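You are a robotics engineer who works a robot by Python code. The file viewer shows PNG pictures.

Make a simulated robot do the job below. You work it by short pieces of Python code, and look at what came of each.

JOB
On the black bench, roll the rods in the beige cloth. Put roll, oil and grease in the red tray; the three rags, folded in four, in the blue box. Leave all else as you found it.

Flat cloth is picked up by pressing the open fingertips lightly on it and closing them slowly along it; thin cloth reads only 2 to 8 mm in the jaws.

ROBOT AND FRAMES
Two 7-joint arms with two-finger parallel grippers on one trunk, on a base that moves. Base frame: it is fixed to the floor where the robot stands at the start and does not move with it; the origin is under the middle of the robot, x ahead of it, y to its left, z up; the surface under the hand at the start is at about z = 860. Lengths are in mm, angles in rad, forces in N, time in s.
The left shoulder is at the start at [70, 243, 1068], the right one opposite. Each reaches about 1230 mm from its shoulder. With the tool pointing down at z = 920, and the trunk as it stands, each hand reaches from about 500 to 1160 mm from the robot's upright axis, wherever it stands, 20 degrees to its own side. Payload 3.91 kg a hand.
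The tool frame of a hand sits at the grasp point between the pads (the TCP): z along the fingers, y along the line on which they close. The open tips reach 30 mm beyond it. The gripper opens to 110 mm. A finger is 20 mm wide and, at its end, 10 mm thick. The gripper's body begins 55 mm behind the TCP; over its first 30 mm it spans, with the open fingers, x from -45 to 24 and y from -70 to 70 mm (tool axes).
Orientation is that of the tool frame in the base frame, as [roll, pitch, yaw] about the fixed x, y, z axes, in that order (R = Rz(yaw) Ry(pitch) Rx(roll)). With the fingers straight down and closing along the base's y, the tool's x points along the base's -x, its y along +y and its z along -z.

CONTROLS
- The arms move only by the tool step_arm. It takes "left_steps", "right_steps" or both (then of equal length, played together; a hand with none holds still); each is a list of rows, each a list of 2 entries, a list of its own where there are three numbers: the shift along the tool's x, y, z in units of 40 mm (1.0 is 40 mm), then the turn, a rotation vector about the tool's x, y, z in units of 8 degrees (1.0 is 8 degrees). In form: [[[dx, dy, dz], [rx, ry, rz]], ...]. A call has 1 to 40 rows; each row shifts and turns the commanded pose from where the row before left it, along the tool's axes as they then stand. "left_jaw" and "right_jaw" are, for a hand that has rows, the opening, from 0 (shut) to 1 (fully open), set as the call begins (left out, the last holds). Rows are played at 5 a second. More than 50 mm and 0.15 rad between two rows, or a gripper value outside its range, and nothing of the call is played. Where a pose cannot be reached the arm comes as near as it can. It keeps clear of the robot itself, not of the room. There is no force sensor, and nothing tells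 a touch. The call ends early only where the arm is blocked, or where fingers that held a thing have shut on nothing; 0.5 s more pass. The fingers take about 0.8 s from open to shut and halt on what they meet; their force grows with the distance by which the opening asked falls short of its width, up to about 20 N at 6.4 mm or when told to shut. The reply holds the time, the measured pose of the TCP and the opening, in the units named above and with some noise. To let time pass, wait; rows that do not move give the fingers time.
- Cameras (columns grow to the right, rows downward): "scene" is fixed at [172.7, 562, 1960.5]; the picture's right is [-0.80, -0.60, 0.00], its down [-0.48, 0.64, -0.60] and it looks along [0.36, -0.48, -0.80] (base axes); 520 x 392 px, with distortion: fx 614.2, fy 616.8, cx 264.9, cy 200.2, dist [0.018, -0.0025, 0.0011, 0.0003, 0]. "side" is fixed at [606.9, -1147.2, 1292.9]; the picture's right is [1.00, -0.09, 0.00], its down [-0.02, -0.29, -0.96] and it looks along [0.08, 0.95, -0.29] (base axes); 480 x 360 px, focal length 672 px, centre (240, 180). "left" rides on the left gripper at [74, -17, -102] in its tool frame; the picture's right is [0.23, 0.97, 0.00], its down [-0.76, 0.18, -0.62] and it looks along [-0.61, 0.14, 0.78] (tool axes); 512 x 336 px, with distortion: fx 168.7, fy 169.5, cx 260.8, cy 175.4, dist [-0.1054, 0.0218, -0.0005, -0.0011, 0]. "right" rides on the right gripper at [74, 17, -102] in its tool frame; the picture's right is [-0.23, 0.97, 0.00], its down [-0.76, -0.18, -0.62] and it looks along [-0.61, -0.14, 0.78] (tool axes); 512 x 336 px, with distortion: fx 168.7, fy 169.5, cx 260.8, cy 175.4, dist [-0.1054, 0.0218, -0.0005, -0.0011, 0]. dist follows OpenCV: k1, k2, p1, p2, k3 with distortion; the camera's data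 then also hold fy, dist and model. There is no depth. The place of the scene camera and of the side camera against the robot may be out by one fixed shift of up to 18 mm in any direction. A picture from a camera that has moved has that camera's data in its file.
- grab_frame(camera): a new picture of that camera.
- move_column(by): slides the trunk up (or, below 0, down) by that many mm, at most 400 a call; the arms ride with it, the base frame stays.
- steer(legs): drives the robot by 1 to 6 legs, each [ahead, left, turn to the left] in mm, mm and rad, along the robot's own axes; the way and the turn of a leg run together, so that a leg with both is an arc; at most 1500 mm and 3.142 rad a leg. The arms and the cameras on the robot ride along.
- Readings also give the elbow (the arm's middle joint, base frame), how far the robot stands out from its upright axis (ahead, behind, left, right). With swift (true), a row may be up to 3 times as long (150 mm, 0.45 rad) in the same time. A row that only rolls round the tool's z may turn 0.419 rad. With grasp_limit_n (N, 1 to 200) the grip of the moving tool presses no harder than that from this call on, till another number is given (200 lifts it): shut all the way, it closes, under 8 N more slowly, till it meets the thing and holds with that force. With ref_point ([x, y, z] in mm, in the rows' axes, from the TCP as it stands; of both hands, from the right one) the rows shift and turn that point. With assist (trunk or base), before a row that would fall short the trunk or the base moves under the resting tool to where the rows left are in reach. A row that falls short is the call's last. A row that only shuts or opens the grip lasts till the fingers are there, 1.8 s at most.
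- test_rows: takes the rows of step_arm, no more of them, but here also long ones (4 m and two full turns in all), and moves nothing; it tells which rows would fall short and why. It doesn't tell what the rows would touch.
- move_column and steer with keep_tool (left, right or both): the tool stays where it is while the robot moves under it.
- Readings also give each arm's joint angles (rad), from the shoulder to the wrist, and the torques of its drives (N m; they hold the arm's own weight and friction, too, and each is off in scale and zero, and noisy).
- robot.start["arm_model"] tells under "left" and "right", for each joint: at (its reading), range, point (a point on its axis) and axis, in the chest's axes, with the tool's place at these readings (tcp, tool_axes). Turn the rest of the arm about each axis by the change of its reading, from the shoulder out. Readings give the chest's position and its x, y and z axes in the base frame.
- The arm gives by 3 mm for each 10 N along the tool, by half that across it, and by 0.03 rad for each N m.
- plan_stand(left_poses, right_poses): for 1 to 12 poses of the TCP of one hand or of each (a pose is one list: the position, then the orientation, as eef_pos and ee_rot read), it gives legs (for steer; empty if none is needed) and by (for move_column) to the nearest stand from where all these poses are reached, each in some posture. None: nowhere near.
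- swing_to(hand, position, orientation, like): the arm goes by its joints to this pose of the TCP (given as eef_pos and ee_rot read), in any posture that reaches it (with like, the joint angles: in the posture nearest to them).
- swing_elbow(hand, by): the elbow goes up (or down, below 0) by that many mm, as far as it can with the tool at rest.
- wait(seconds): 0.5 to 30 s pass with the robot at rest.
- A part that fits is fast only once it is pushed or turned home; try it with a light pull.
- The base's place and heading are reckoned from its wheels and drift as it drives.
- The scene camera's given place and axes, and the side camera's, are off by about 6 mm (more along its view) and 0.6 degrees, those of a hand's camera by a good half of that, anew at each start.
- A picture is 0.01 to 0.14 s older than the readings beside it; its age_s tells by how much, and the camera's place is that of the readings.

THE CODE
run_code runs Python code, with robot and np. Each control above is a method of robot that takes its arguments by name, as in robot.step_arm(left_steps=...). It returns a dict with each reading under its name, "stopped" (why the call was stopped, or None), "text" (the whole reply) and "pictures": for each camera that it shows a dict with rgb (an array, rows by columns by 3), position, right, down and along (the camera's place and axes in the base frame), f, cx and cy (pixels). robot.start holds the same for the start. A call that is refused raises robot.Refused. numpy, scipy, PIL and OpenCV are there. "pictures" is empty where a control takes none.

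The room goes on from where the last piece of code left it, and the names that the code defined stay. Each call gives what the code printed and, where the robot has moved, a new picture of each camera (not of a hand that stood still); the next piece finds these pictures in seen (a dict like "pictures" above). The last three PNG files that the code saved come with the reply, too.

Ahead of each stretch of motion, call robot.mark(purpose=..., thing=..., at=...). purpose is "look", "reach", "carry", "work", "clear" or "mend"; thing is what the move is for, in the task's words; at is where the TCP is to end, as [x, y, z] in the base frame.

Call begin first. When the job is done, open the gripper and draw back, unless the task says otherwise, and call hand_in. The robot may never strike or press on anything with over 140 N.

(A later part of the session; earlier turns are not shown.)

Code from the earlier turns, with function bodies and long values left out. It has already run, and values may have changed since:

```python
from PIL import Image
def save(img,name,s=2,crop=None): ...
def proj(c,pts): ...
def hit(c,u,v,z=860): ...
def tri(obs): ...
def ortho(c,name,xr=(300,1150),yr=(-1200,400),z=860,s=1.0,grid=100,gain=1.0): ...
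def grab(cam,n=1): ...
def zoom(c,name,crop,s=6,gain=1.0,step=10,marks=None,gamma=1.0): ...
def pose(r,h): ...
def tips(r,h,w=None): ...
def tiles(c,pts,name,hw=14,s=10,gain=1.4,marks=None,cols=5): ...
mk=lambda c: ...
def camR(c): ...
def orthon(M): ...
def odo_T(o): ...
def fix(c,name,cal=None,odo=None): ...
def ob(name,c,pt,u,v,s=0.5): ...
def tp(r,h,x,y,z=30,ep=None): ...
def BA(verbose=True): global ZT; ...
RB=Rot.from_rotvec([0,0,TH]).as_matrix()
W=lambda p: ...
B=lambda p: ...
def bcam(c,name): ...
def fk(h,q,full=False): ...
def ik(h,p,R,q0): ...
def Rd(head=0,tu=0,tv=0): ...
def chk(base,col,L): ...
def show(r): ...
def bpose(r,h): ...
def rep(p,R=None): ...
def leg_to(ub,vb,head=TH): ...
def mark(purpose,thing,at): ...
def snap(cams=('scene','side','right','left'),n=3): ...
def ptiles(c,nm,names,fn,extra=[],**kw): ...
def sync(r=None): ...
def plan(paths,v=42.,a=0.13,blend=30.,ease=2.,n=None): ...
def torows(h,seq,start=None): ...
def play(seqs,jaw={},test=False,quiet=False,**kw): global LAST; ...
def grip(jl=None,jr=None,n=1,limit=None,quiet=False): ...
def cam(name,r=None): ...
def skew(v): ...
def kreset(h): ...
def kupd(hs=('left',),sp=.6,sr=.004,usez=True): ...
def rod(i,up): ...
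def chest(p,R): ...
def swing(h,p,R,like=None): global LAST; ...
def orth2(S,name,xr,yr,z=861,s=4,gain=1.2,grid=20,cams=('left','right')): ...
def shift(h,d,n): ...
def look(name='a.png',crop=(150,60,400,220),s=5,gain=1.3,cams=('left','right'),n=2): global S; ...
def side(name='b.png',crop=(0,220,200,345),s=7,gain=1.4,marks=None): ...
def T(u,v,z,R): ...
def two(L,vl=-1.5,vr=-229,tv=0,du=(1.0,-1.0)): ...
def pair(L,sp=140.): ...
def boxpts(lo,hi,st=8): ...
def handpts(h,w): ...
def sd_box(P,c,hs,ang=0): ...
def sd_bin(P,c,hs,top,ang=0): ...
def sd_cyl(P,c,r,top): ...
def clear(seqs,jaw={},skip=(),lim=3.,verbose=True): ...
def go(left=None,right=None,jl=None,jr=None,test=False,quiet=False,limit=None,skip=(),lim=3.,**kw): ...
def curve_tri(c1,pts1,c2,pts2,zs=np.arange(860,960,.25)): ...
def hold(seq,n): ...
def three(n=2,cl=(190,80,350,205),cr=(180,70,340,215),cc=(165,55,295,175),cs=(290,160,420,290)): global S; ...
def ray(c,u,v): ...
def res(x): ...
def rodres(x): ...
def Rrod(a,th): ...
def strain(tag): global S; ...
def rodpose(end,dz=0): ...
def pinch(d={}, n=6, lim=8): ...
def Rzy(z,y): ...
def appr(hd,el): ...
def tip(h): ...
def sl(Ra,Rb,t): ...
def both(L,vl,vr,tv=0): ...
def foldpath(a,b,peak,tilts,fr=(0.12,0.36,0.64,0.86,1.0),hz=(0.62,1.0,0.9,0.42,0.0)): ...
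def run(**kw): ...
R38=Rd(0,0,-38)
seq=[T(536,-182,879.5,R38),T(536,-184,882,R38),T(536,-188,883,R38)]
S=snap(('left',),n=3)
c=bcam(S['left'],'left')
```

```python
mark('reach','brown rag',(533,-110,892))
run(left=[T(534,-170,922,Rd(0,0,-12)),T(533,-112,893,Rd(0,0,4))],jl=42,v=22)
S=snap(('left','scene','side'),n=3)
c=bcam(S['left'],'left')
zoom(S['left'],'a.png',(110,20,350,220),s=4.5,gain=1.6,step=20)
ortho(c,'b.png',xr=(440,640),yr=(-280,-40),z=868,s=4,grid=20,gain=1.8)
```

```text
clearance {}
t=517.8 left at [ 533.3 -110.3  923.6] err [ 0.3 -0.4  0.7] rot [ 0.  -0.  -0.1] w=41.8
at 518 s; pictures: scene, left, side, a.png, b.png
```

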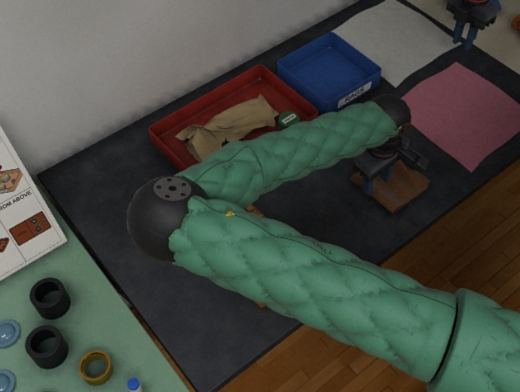

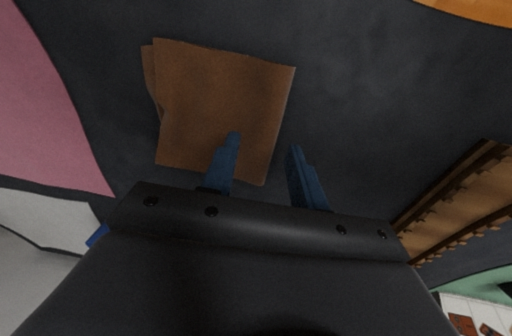

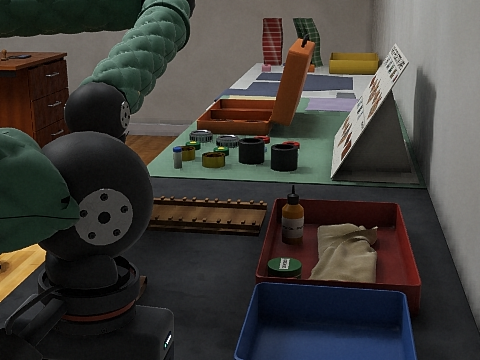

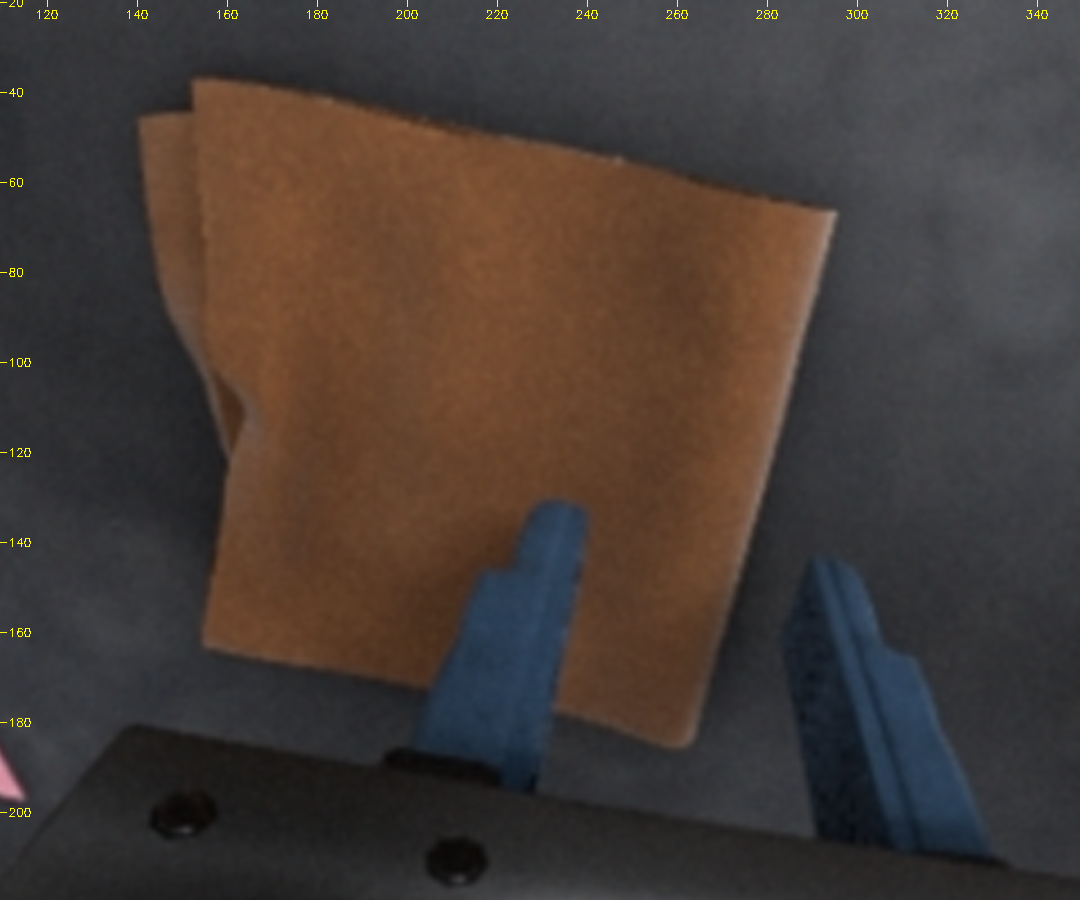

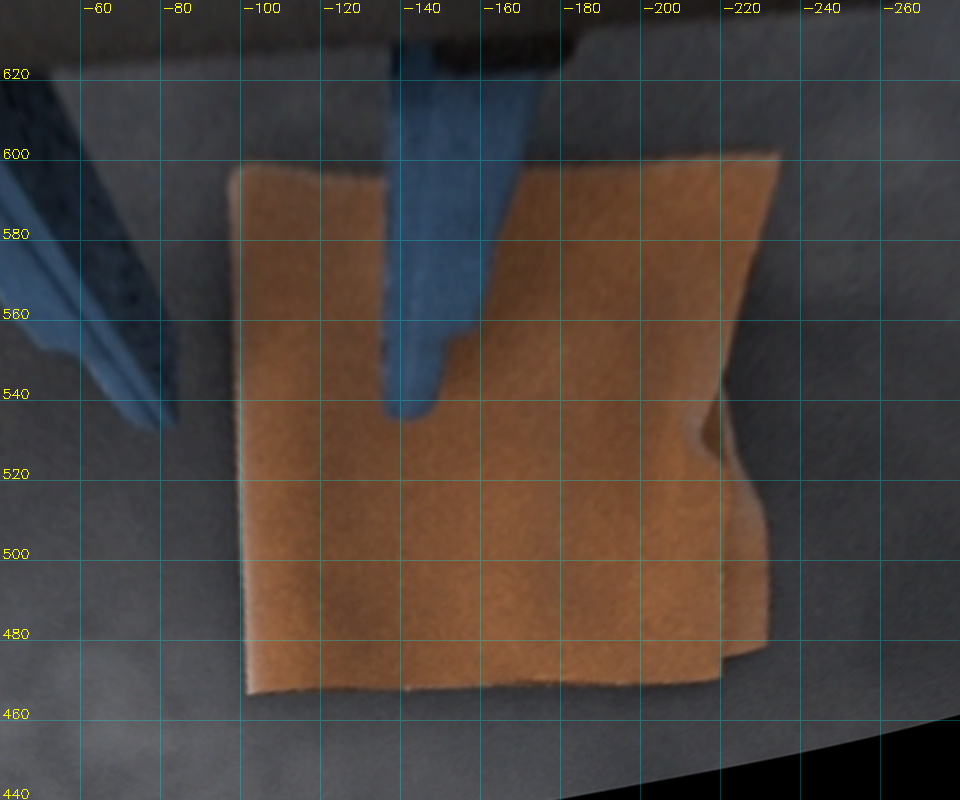

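```python
R4=Rd(0,0,4)
go(left=[T(533,-115.5,875,R4),T(533,-116,861.8,R4)],v=[12,6],jl=42)
N=6
seq=[T(533,-116-18*(k+1)/N,861.8-0.8*(k+1)/N,Rd(0,0,4+2*(k+1)/N)) for k in range(N)]
r=play({'left':hold(seq,2)},{'left':0},grasp_limit_n=14)
S=snap(('left',),n=2)
zoom(S['left'],'a.png',(110,20,350,220),s=4.5,gain=1.6,step=20)
```

```text
clearance {}
t=519.3 left at [ 533.2 -113.7  892.1] err [0.2 0.2 0.4] rot [ 0.  -0.  -0.1] w=41.8
t=521.0 left at [ 533.4 -130.6  892.5] err [0.4 0.2 1.7] rot [ 0.  -0.2 -0. ] w=4.2
at 521 s; pictures: scene, left, side, a.png
```

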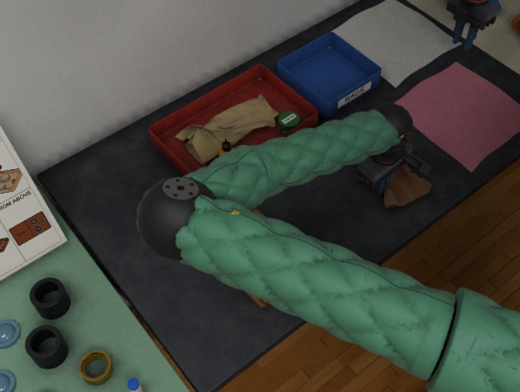

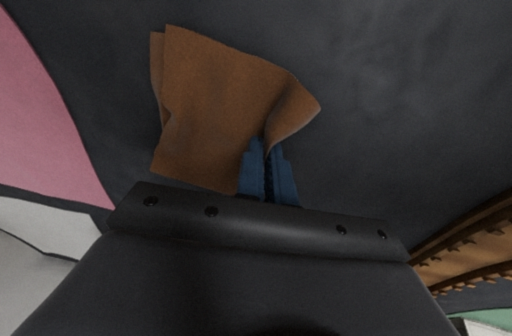

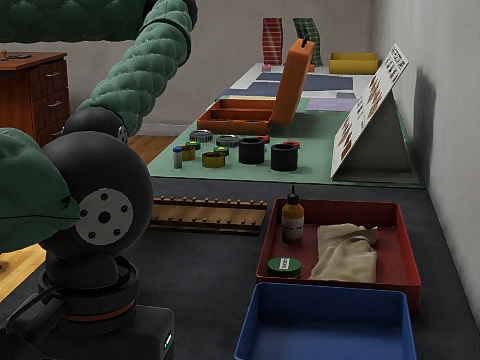

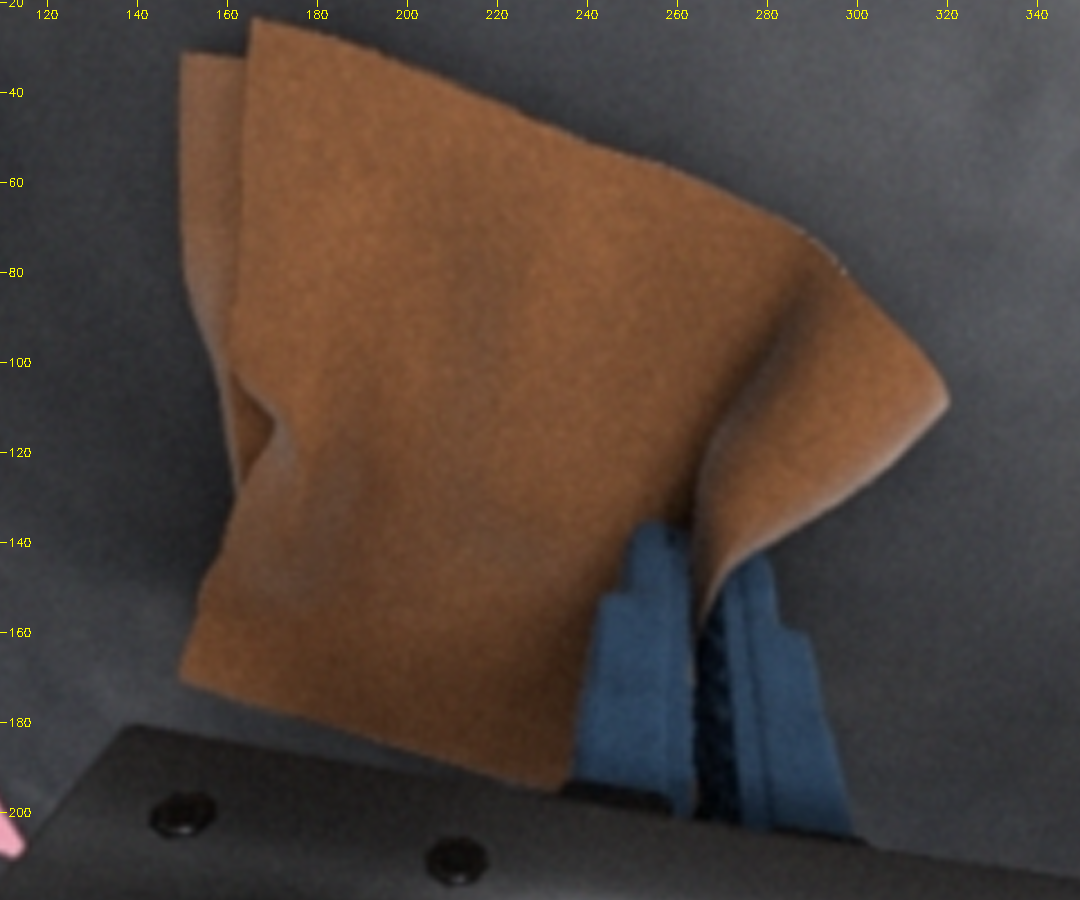

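```python
mark('carry','brown rag',(863,-312,900))
W=[T(533,-150,905,Rd(0,0,8)),T(545,-185,985,Rd(0,0,4)),T(680,-205,1035,Rd(0,0,0)),T(863,-212,1030,Rd(0,0,0))]
W2=[T(863,-214,968,Rd(0,0,0)),T(863,-245,935,Rd(0,0,-8)),T(863,-283,898,Rd(0,0,-16)),T(863,-309,873,Rd(0,0,-22))]
go(left=W+W2,test=True,v=40)
run(left=W[:2],jl=0,v=16,limit=200)
S=snap(n=2)
zoom(S['left'],'a.png',(130,20,400,240),s=4,gain=1.6,step=20)
zoom(S['scene'],'b.png',(320,90,460,230),s=7,gain=1.8,step=20)
```

```text
clearance {}
19 rows: every row is in reach
clearance {}
t=523.6 left at [ 544.6 -182.8 1015.8] err [-0.4  0.1  0.9] rot [-0.2 -0.2 -0. ] w=4.2
at 525 s; pictures: scene, left, side, a.png, b.png
```

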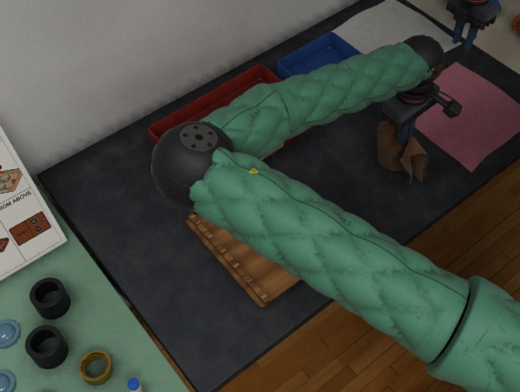

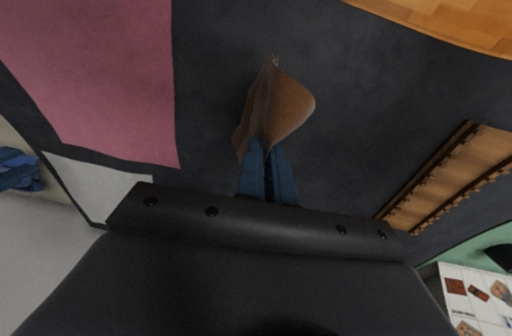

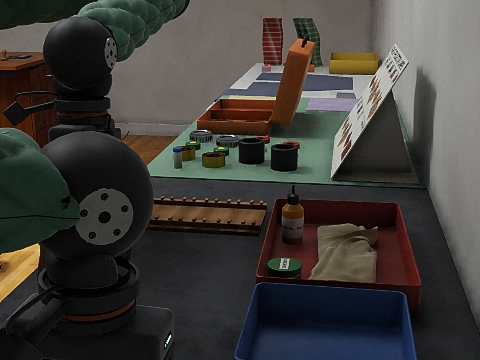

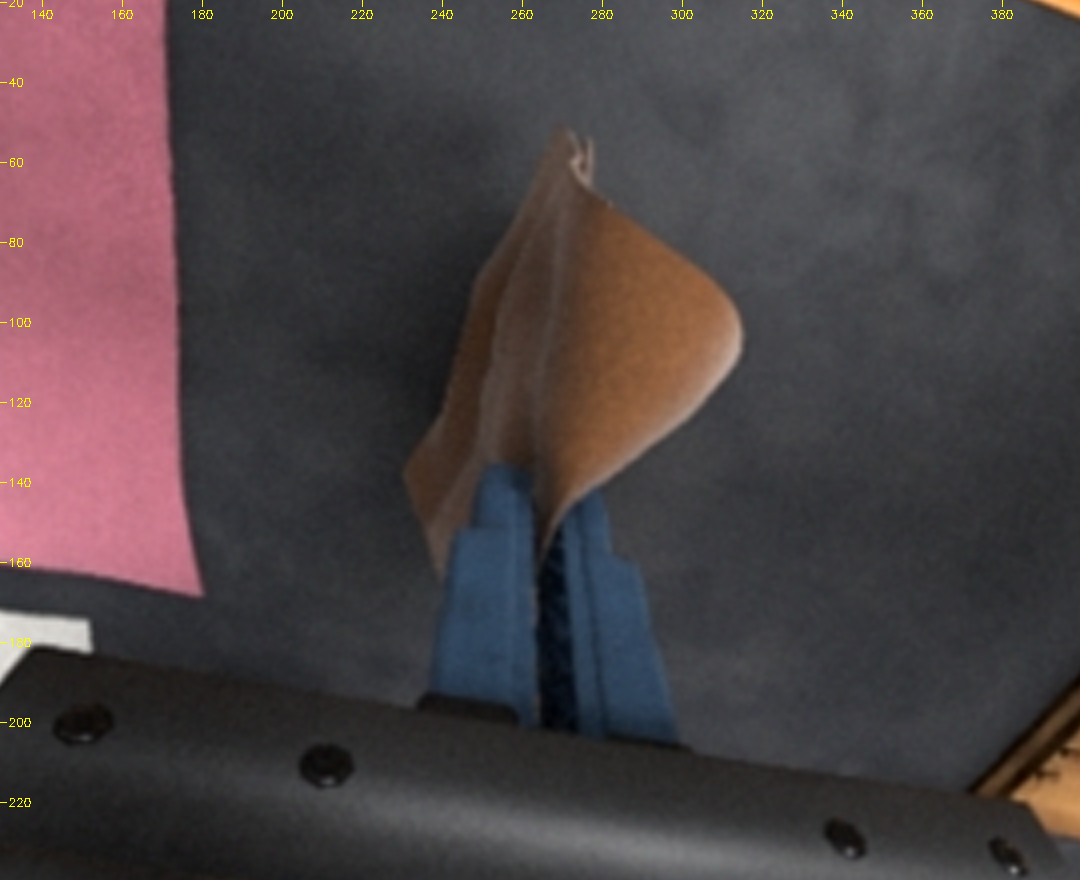

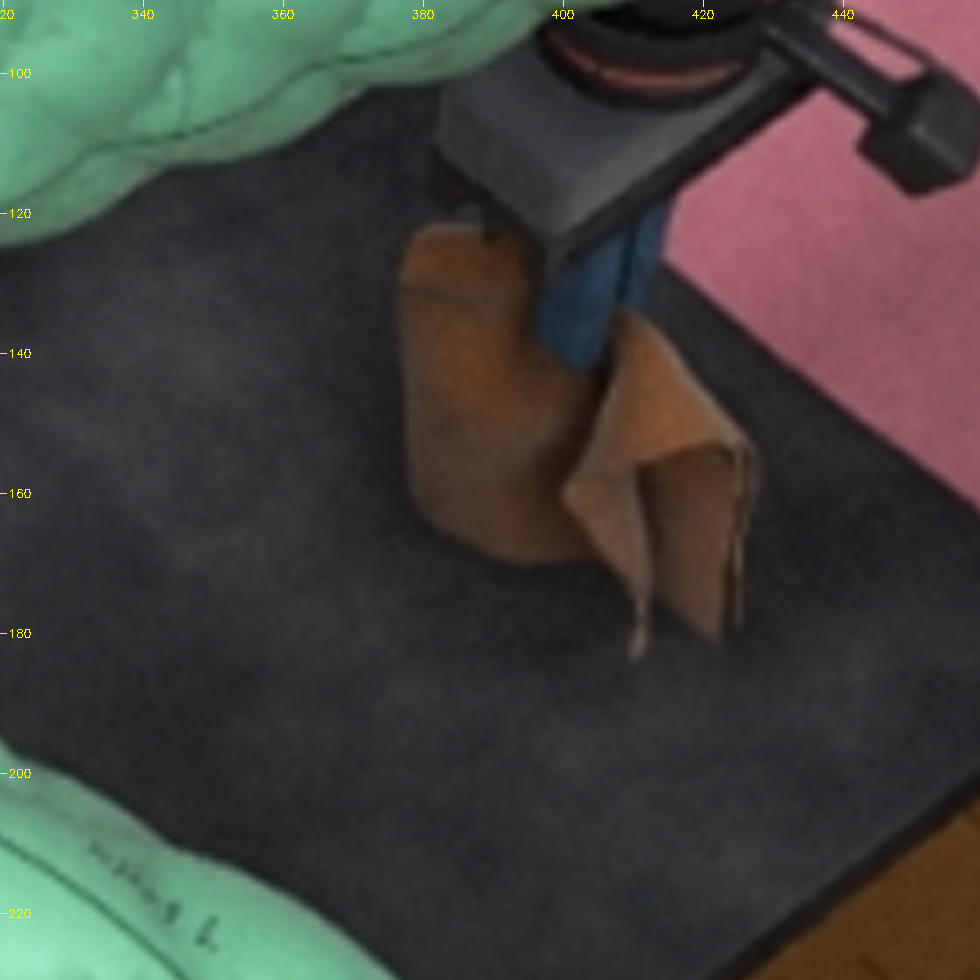

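```python
cs=bcam(S['scene'],'scene');cl=bcam(S['left'],'left')
print('A',tri([(cs,422,181),(cl,277.5,55)]))
print('A2',tri([(cs,425,178),(cl,270,52)]))
print('spine near',tri([(cs,400,160),(cl,315,102)]))
print('top ridge',tri([(cs,426,153),(cl,275,65)]))
for z in (880,890,900,915): print(z,hit(cs,410.5,184,z).round(),hit(cs,393,170,z).round(),hit(cs,379,162,z).round(),hit(cl,230,139,z).round())
```

```text
A (array([ 473.7, -190.7,  903.4]), [0.7092471982054359, 0.7092471982055559])
A2 (array([ 473.3, -198.9,  907.5]), [0.3085063049508117, 0.30850630495080483])
spine near (array([ 505.4, -148.6,  968.6]), [7.272997274820088, 7.272997274819853])
top ridge (array([ 481.6, -190.4,  987. ]), [2.572830635442625, 2.5728306354425783])
880 [ 493. -182.  880.] [ 544. -181.  880.] [ 580. -173.  880.] [ 600. -231.  880.]
890 [ 488. -175.  890.] [ 540. -174.  890.] [ 575. -166.  890.] [ 595. -229.  890.]
900 [ 484. -168.  900.] [ 535. -167.  900.] [ 570. -159.  900.] [ 589. -228.  900.]
915 [ 478. -157.  915.] [ 528. -156.  915.] [ 563. -148.  915.] [ 581. -225.  915.]
at 525 s; pictures: none, as the robot has not moved
```

```python
W=[T(610,-235,992,Rd(-45,0,0)),T(690,-273,985,Rd(-90,0,0)),T(790,-273,975,Rd(-90,3,0)),T(835,-273,950,Rd(-90,8,0)),T(866,-273,908,Rd(-90,13,0)),T(888,-273,874,Rd(-90,16,0))]
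go(left=W,test=True,v=[22,22,20,14,12,10])
```

```text
clearance {}
32 rows: every row is in reach
at 525 s; pictures: scene, side
```

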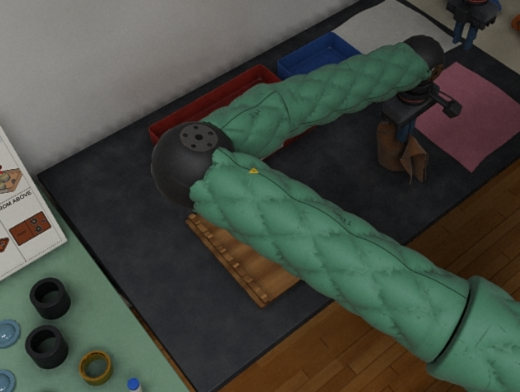

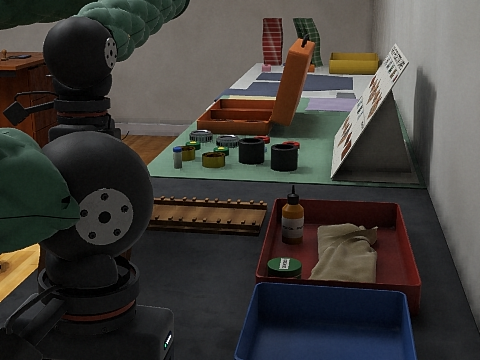

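```python
mark('carry','brown rag',(896,-273,903))
run(left=W,jl=0,v=[22,22,20,14,12,10],limit=200)
S=snap(n=2)
zoom(S['left'],'a.png',(130,20,400,240),s=4,gain=1.6,step=20)
zoom(S['side'],'b.png',(220,200,440,360),s=5,gain=1.5,step=20)
```

```text
Traceback (most recent call last):
  File "code202", line 2, in <module>
    mark('carry','brown rag',(896,-273,903))
    ~~~~^^^^^^^^^^^^^^^^^^^^^^^^^^^^^^^^^^^^
  File "code8", line 17, in mark
    def mark(purpose,thing,at): robot.mark(purpose=purpose,thing=thing,at=[float(x) for x in rep(at)])
                                                                                             ~~~^^^^
  File "code8", line 11, in rep
    Rz,t=odo_T(ODO[EPOCH]);q=Rz.T@(W(p)-t)
                                   ~^^^
TypeError: 'list' object is not callable
at 525 s; pictures: none, as the robot has not moved
```

```python
PATH=W
W=lambda p:np.asarray(p,float)@RB.T
mark('carry','brown rag',(896,-273,903))
run(left=PATH,jl=0,v=[22,22,20,14,12,10],limit=200)
S=snap(n=2)
zoom(S['left'],'a.png',(130,20,400,240),s=4,gain=1.6,step=20)
zoom(S['side'],'b.png',(220,200,440,360),s=5,gain=1.5,step=20)
```

```text
clearance {}
t=531.2 left at [ 895.8 -273.   904.4] err [-0.5  0.   1.6] rot [ 0.1 -0.4 -0.1] w=4.0
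at 531 s; pictures: scene, left, side, a.png, b.png
```

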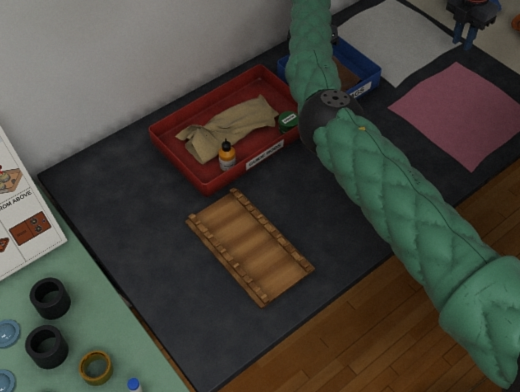

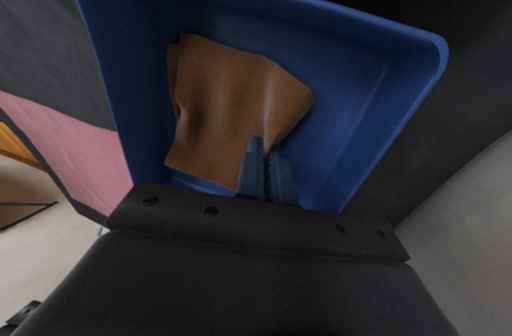

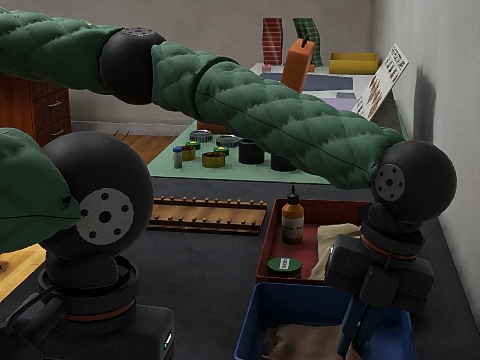

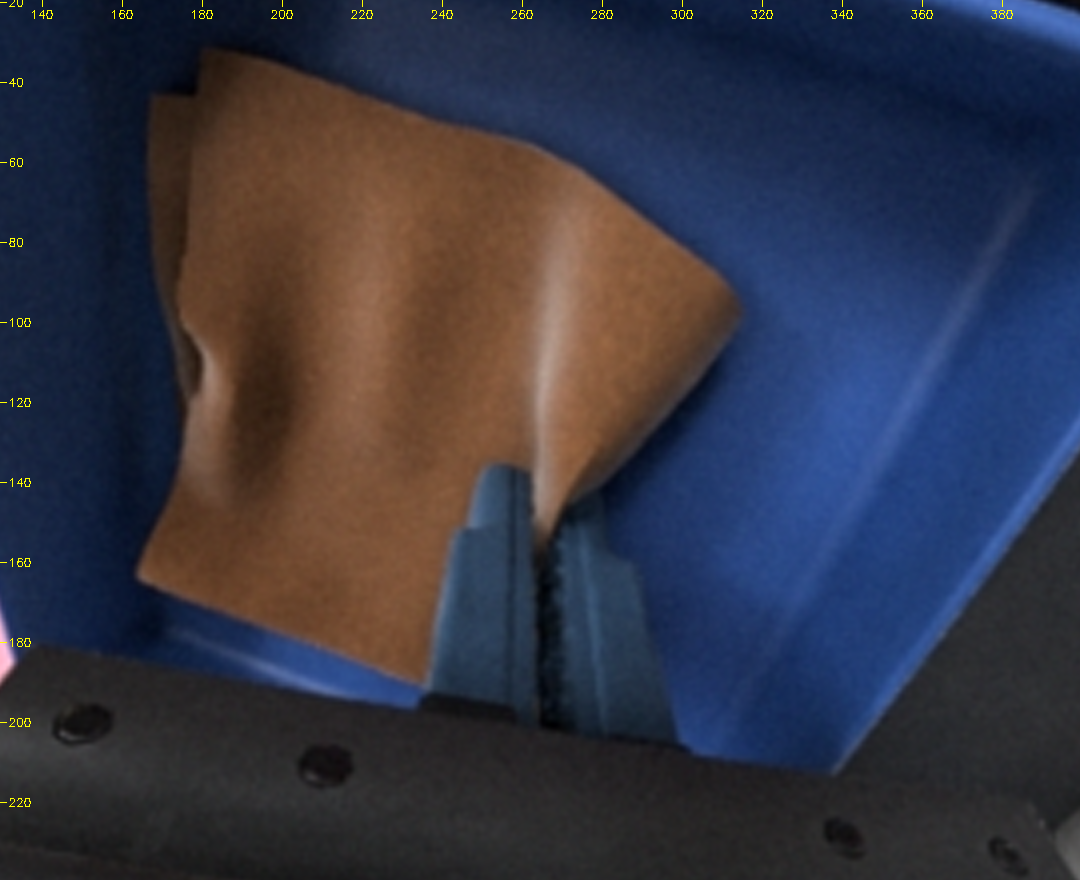

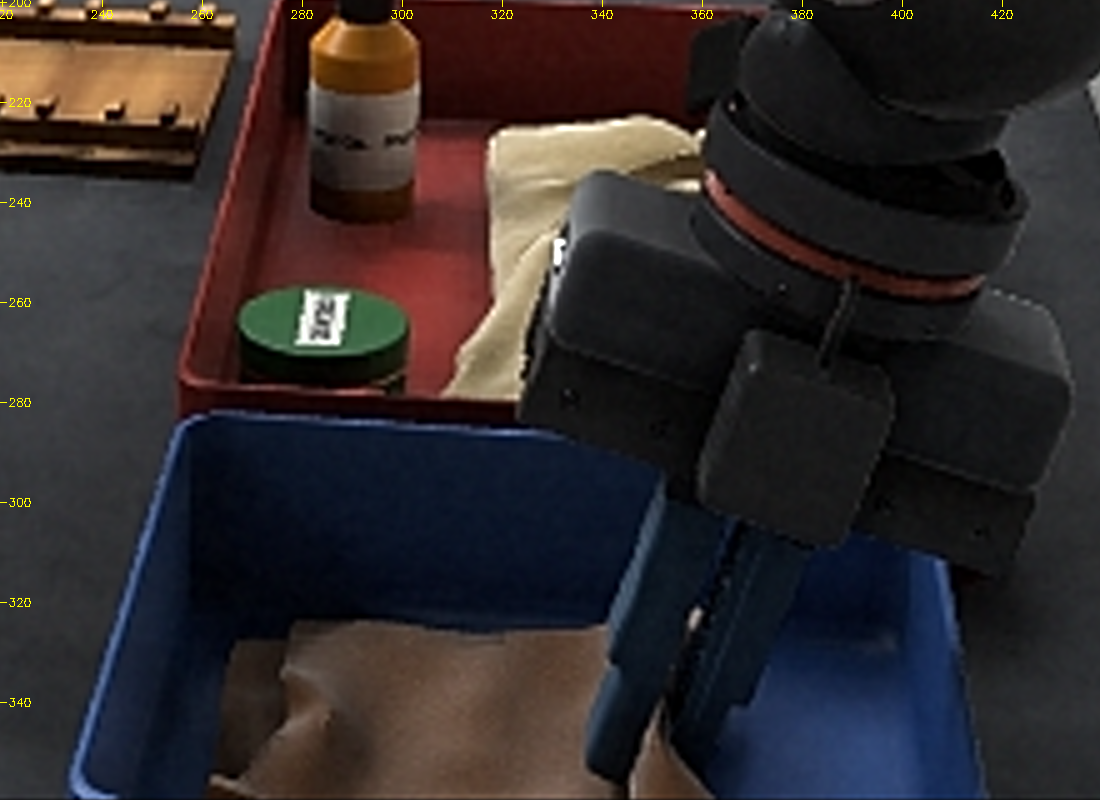

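```python
mark('clear','brown rag',(905,-273,975))
R16=Rd(-90,16,0)
seq=[T(891,-273,877,R16),T(895,-273,881,R16),T(898,-273,886,R16)]
play({'left':seq},{'left':24},quiet=True)
run(left=[T(906,-273,915,Rd(-90,12,0)),T(895,-278,950,Rd(-90,8,0))],jl=24,v=16)
mark('reach','pink rag',(692,-338,915))
PL=[T(800,-315,965,Rd(-90,5,0)),T(705,-337,945,Rd(-90,2.5,0)),T(692,-338,885,Rd(-90,2.5,0))]
PR=[T(696,-568,925,Rd(90,2.5,0)),T(697,-572,905,Rd(90,2.5,0)),T(698,-574,885,Rd(90,2.5,0))]
run(left=PL,right=PR,jl=24,jr=24,v=[35,35,22])
S=snap(n=3)
cl=bcam(S['left'],'left');cr=bcam(S['right'],'right')
a=ortho(cl,None,xr=(640,760),yr=(-400,-280),z=861.3,s=5,grid=10,gain=1.6)
b=ortho(cr,None,xr=(640,760),yr=(-630,-510),z=861.3,s=5,grid=10,gain=1.6)
Image.fromarray(np.hstack([a,b])).save('a.png')
c=bcam(S['scene'],'scene')
ortho(c,'b.png',xr=(380,1080),yr=(-720,300),z=861,s=1.2,grid=50,gain=1.6)
```

```text
clearance {}
t=534.8 left at [ 898.6 -278.1  981.6] err [-0.6 -0.1  1.9] rot [ 0.1  0.1 -0.3] w=24.0
clearance {}
t=538.0 left at [ 693.3 -337.7  916.2] err [-0.   0.3  1.2] rot [-0.1 -0.3 -0. ] w=24.0
t=538.0 right at [ 699.8 -574.   914.7] err [ 0.5 -0.  -0.3] rot [ 0.1 -0.   0. ] w=24.0
at 538 s; pictures: scene, right, left, side, a.png, b.png
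```

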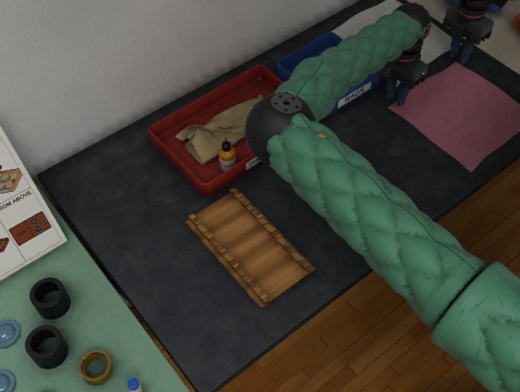

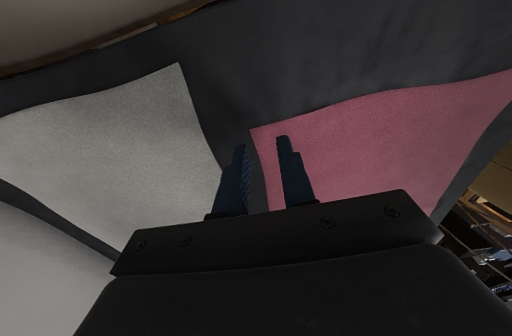

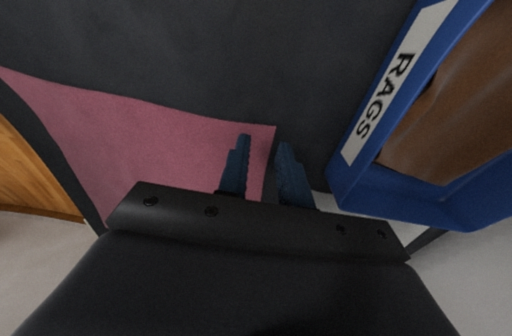

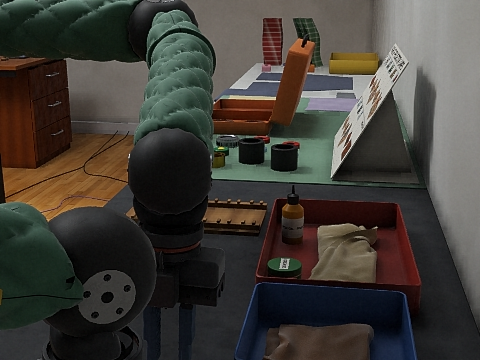

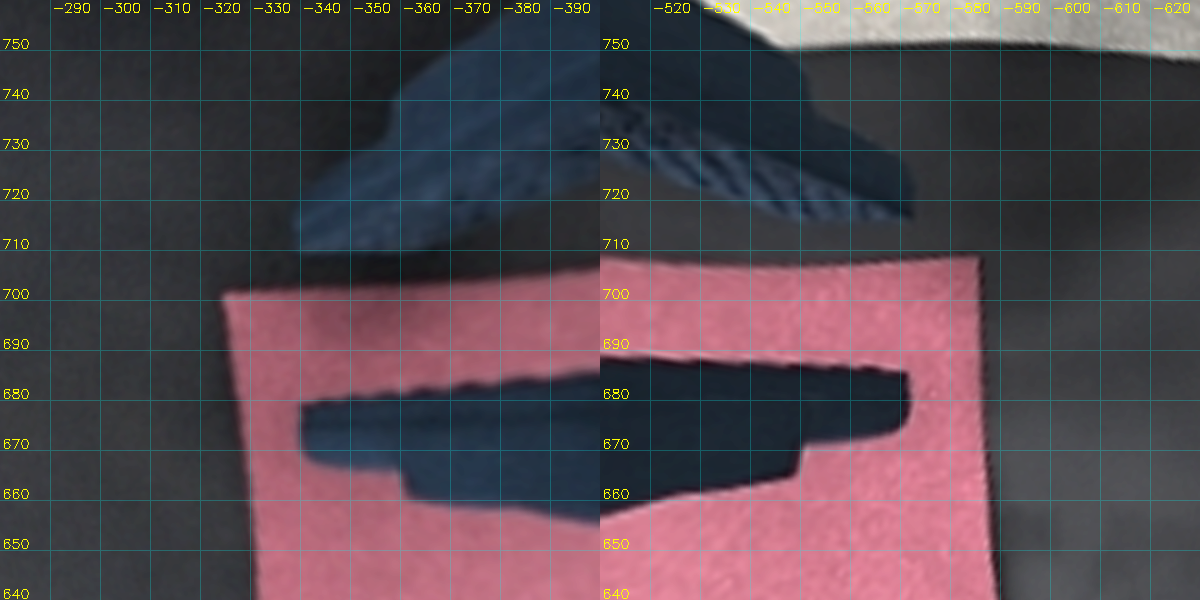

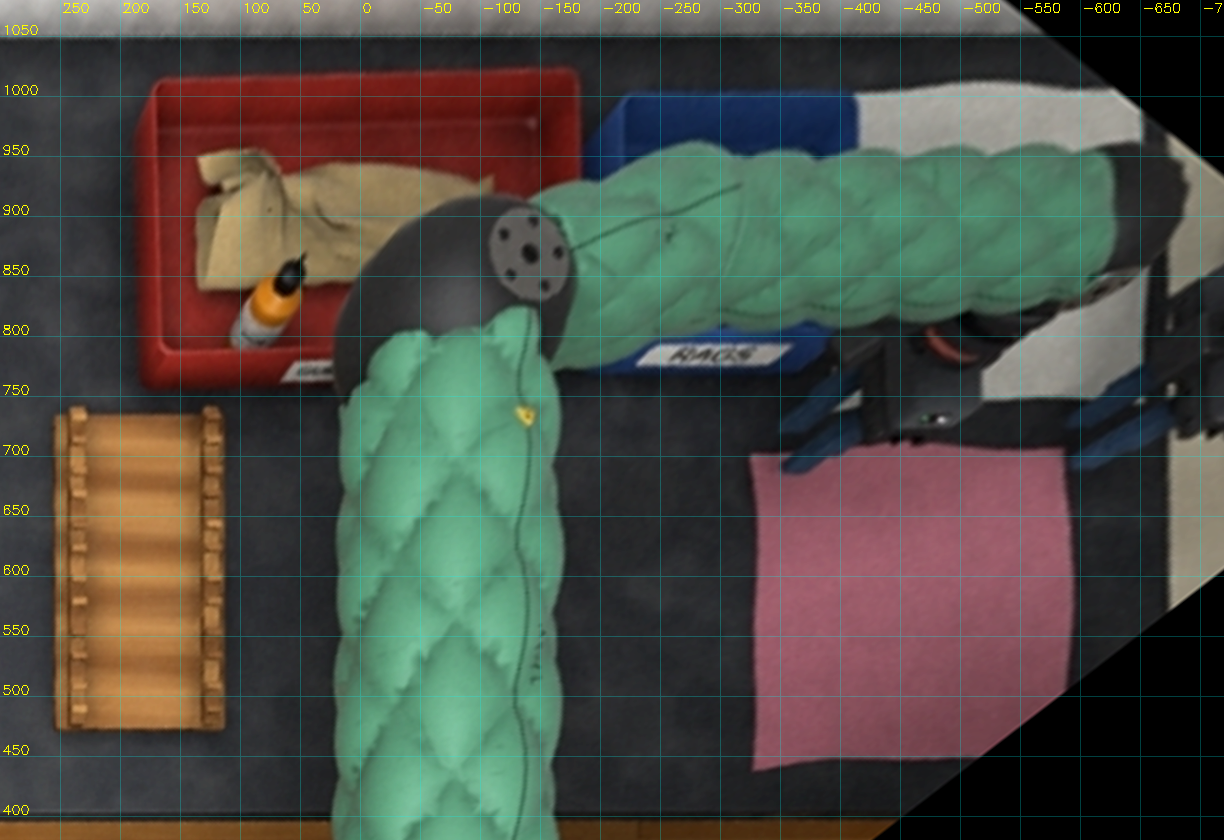

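```python
go(left=[T(692.5,-338,868,Rd(-90,2.5,0)),T(692.5,-338,858.6,Rd(-90,2.5,0))],right=[T(698.3,-573,868,Rd(90,2.5,0)),T(698.3,-573,859.3,Rd(90,2.5,0))],v=[12,5],jl=24,jr=24)
pinch({'left':(-7,0,0),'right':(-7,0,0)},n=5,lim=12)
look('a.png',crop=(200,90,340,200),s=5,gain=1.5)
```

```text
clearance {}
t=539.5 left at [ 693.9 -337.6  890.9] err [0.1 0.4 2.3] rot [-0.1 -0.3 -0. ] w=24.0
t=539.5 right at [ 699.9 -572.7  891.4] err [0.3 0.3 2.1] rot [ 0.1 -0.   0. ] w=24.0
t=541.4 left at [ 687.5 -338.3  891.3] err [ 0.7 -0.3  2.7] rot [ 0.1 -0.  -0.1] w=1.5
t=541.4 right at [ 692.9 -572.5  891.9] err [0.3 0.5 2.6] rot [ 0.  -0.1  0.1] w=0.0
at 541 s; pictures: scene, right, left, side, a.png
```

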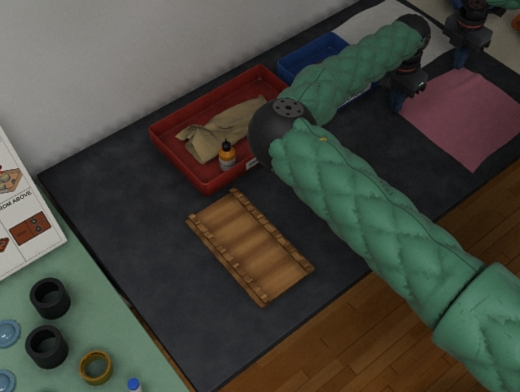

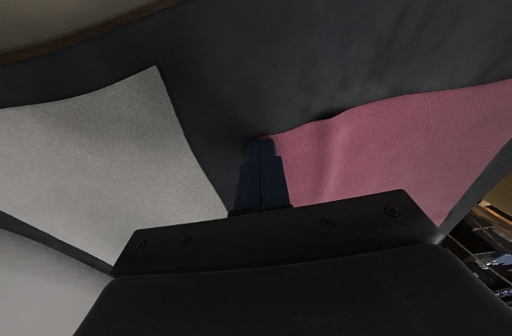

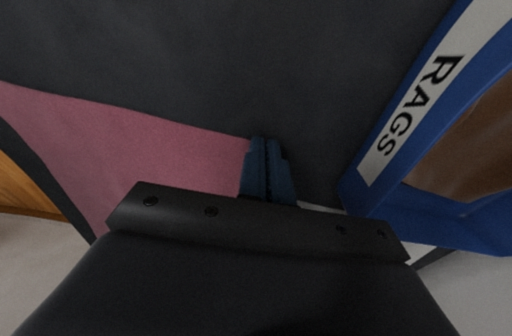

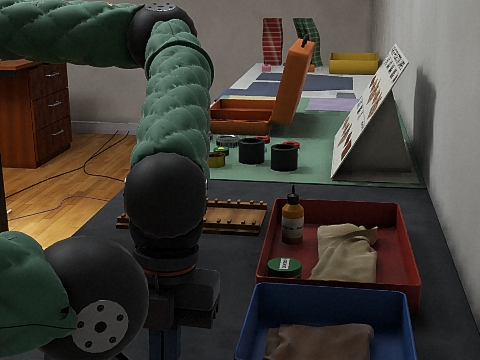

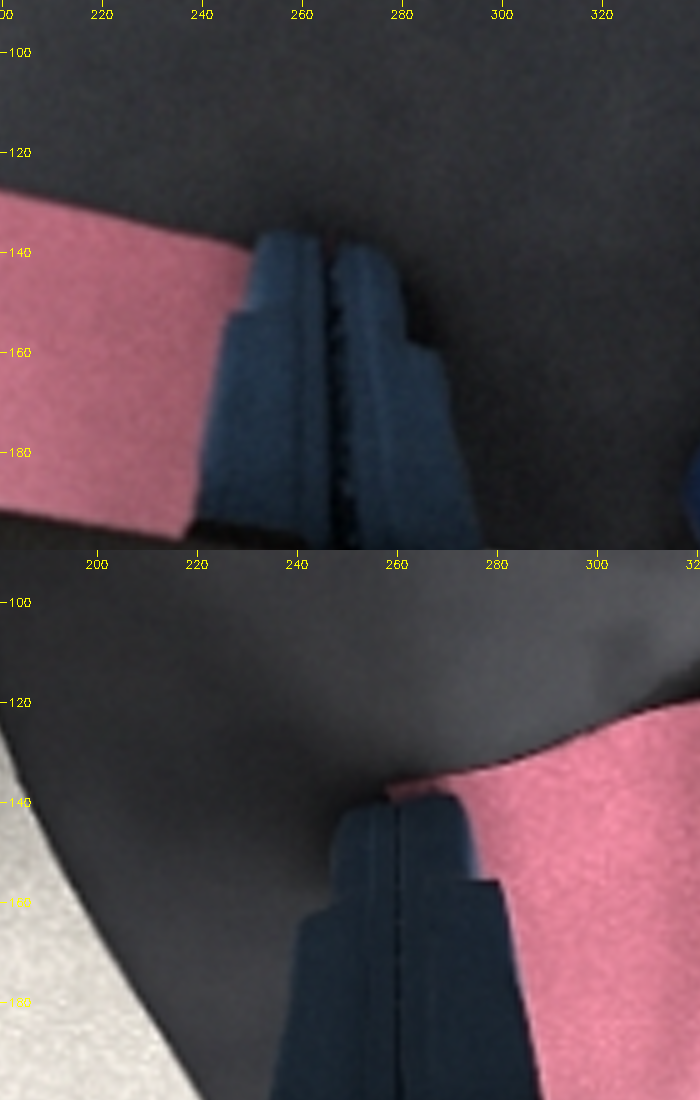

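```python
mark('mend','pink rag',(680,-572,890))
play({'right':[T(690,-573,866,Rd(90,2,0)),T(686,-573,870,Rd(90,1,0))]},{'right':0},quiet=True)
play({'right':[T(683,-572,871,Rd(90,0.7,0)),T(681,-572,871,Rd(90,0.7,0))]},{'right':26})
S=snap(('right','scene'),n=3)
cr=bcam(S['right'],'right')
ortho(cr,'a.png',xr=(560,760),yr=(-640,-480),z=861.3,s=5,grid=10,gain=1.6)
c=bcam(S['scene'],'scene')
ortho(c,'b.png',xr=(400,760),yr=(-660,-280),z=861,s=2.5,grid=50,gain=1.6)
```

```text
t=543.2 right at [ 681.6 -571.8  900.8] err [ 0.2  0.2 -0.2] rot [-0.1  0.3  0.1] w=26.0
at 543 s; pictures: scene, right, side, a.png, b.png
```

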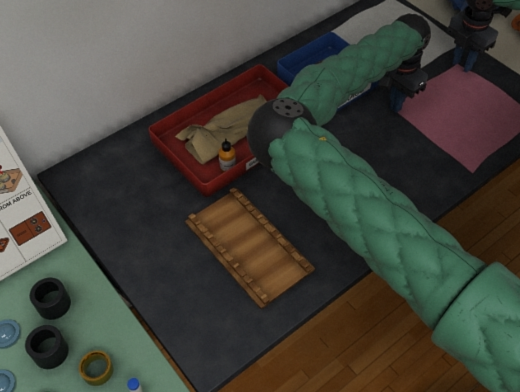

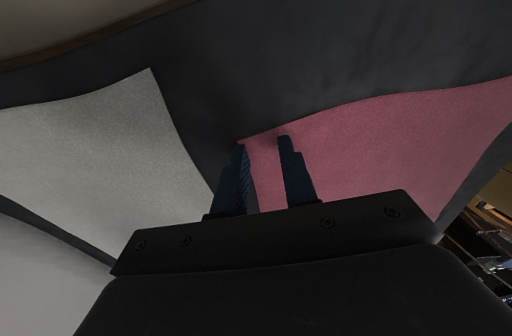

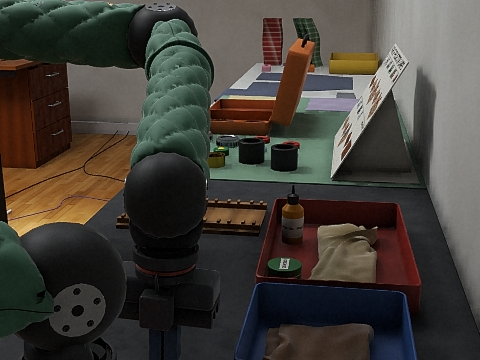

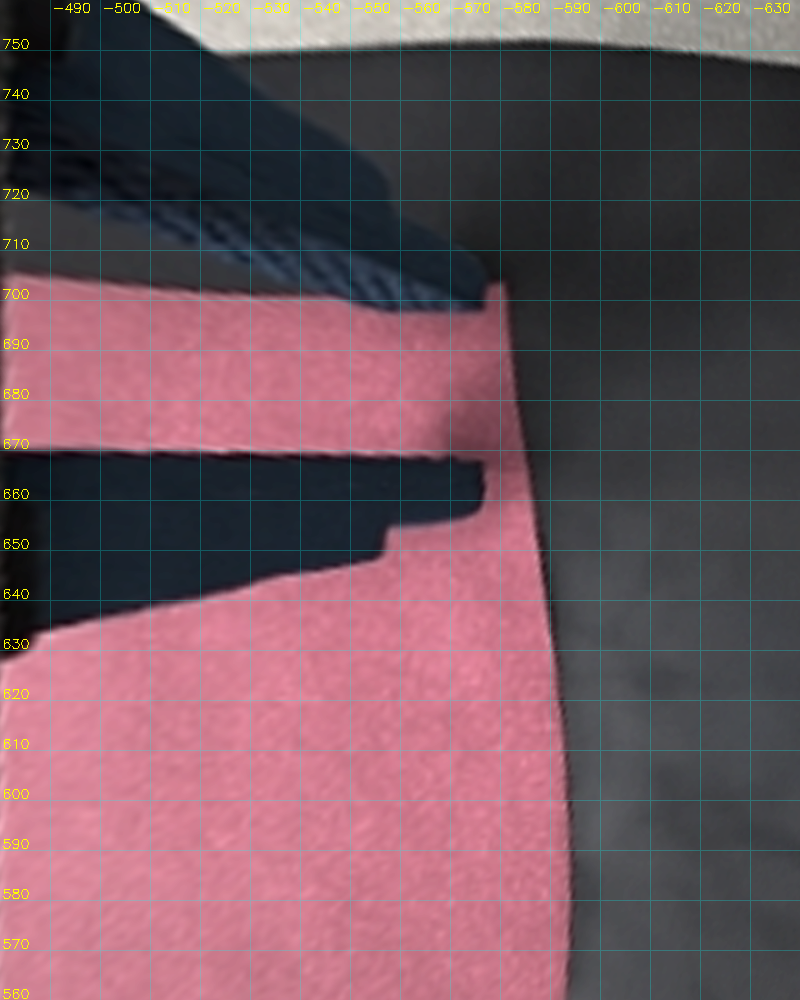

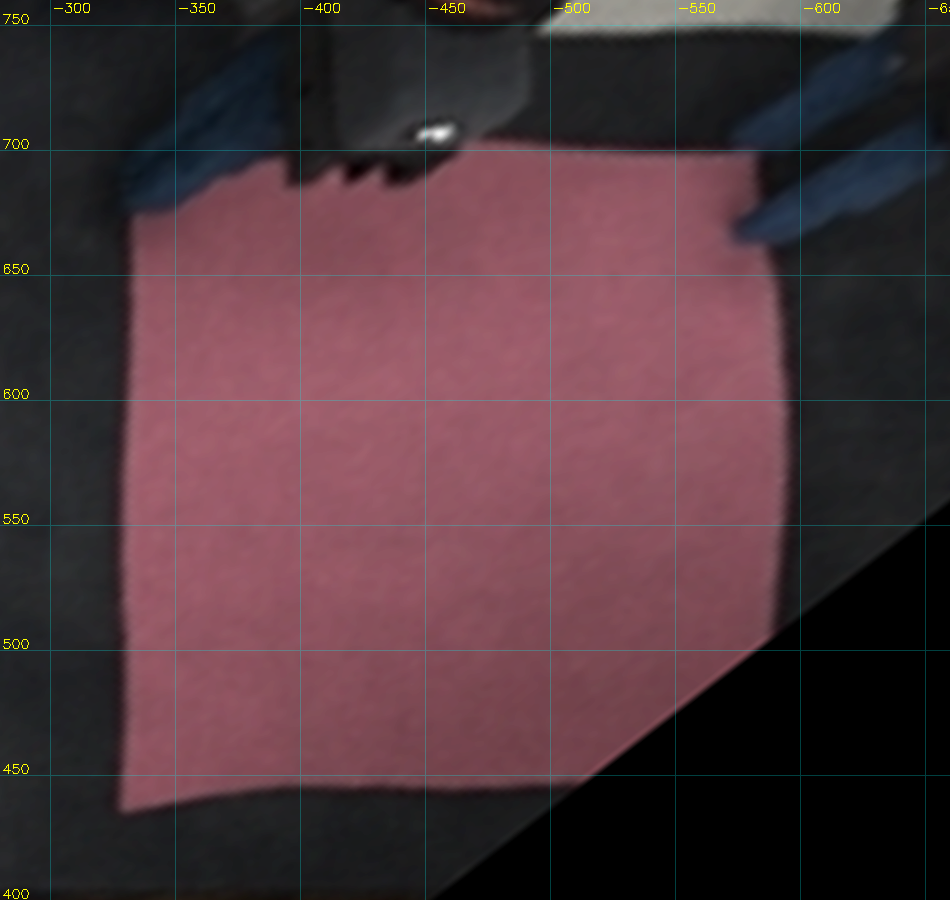

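```python
play({'right':hold([T(684,-569.5,865,Rd(90,0.7,0)),T(685.5,-569,859.6,Rd(90,0.7,0))],1)},{'right':26})
pinch({'right':(-6,0,0)},n=6,lim=8)
look('a.png',crop=(200,90,340,200),s=5,gain=1.5)
```

```text
t=543.9 right at [ 686.5 -568.2  892.1] err [0.6 0.8 2.5] rot [-0.1  0.2  0.1] w=26.0
t=547.3 right at [ 680.8 -568.8  892.1] err [1.  0.2 2.5] rot [-0.  -0.3 -0.2] w=0.0
at 548 s; pictures: scene, right, side, a.png
```

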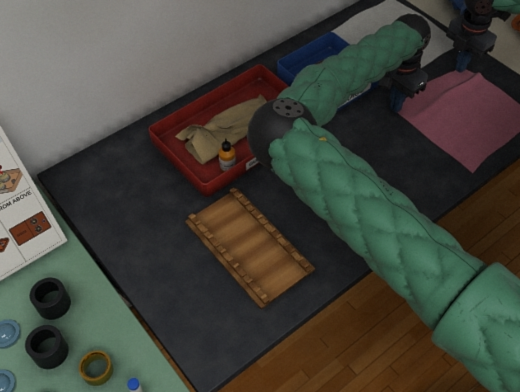

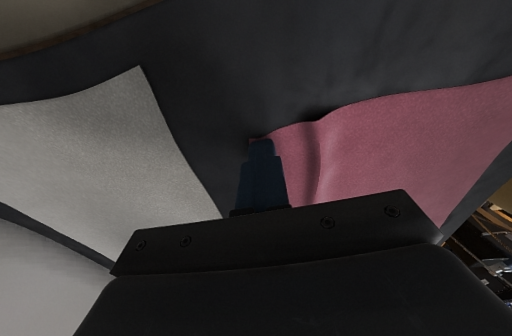

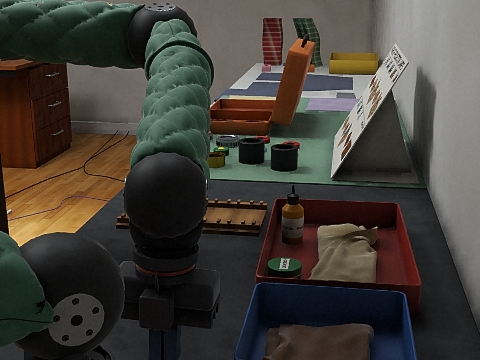

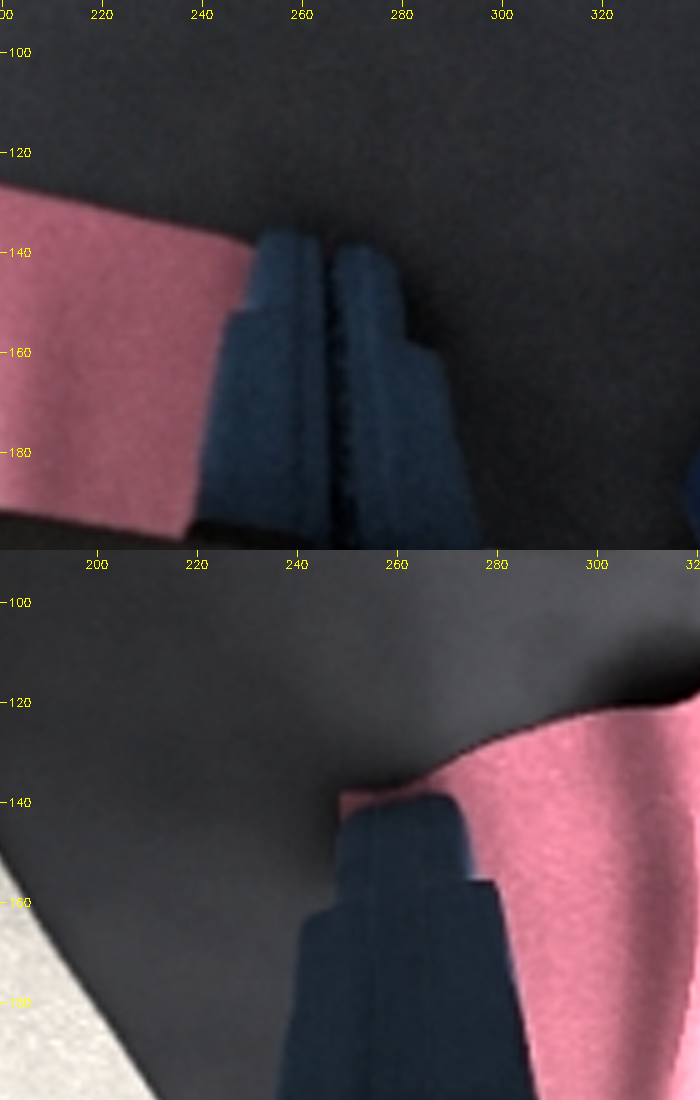

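```python
play({'right':[T(679.5,-569,866,Rd(90,0.4,0)),T(678,-569,870,Rd(90,0.2,0))]},{'right':0},quiet=True)
play({'right':[T(676,-569,871,Rd(90,0,0)),T(675,-569,871,Rd(90,0,0))]},{'right':36},grasp_limit_n=200)
S=snap(('right','scene'),n=3)
cr=bcam(S['right'],'right')
ortho(cr,'a.png',xr=(560,760),yr=(-640,-480),z=861.5,s=5,grid=10,gain=1.6)
```

```text
t=549.2 right at [ 675.3 -568.5  900.8] err [ 0.3  0.5 -0.2] rot [-0.2  0.3 -0.2] w=36.0
at 549 s; pictures: scene, right, side, a.png
```

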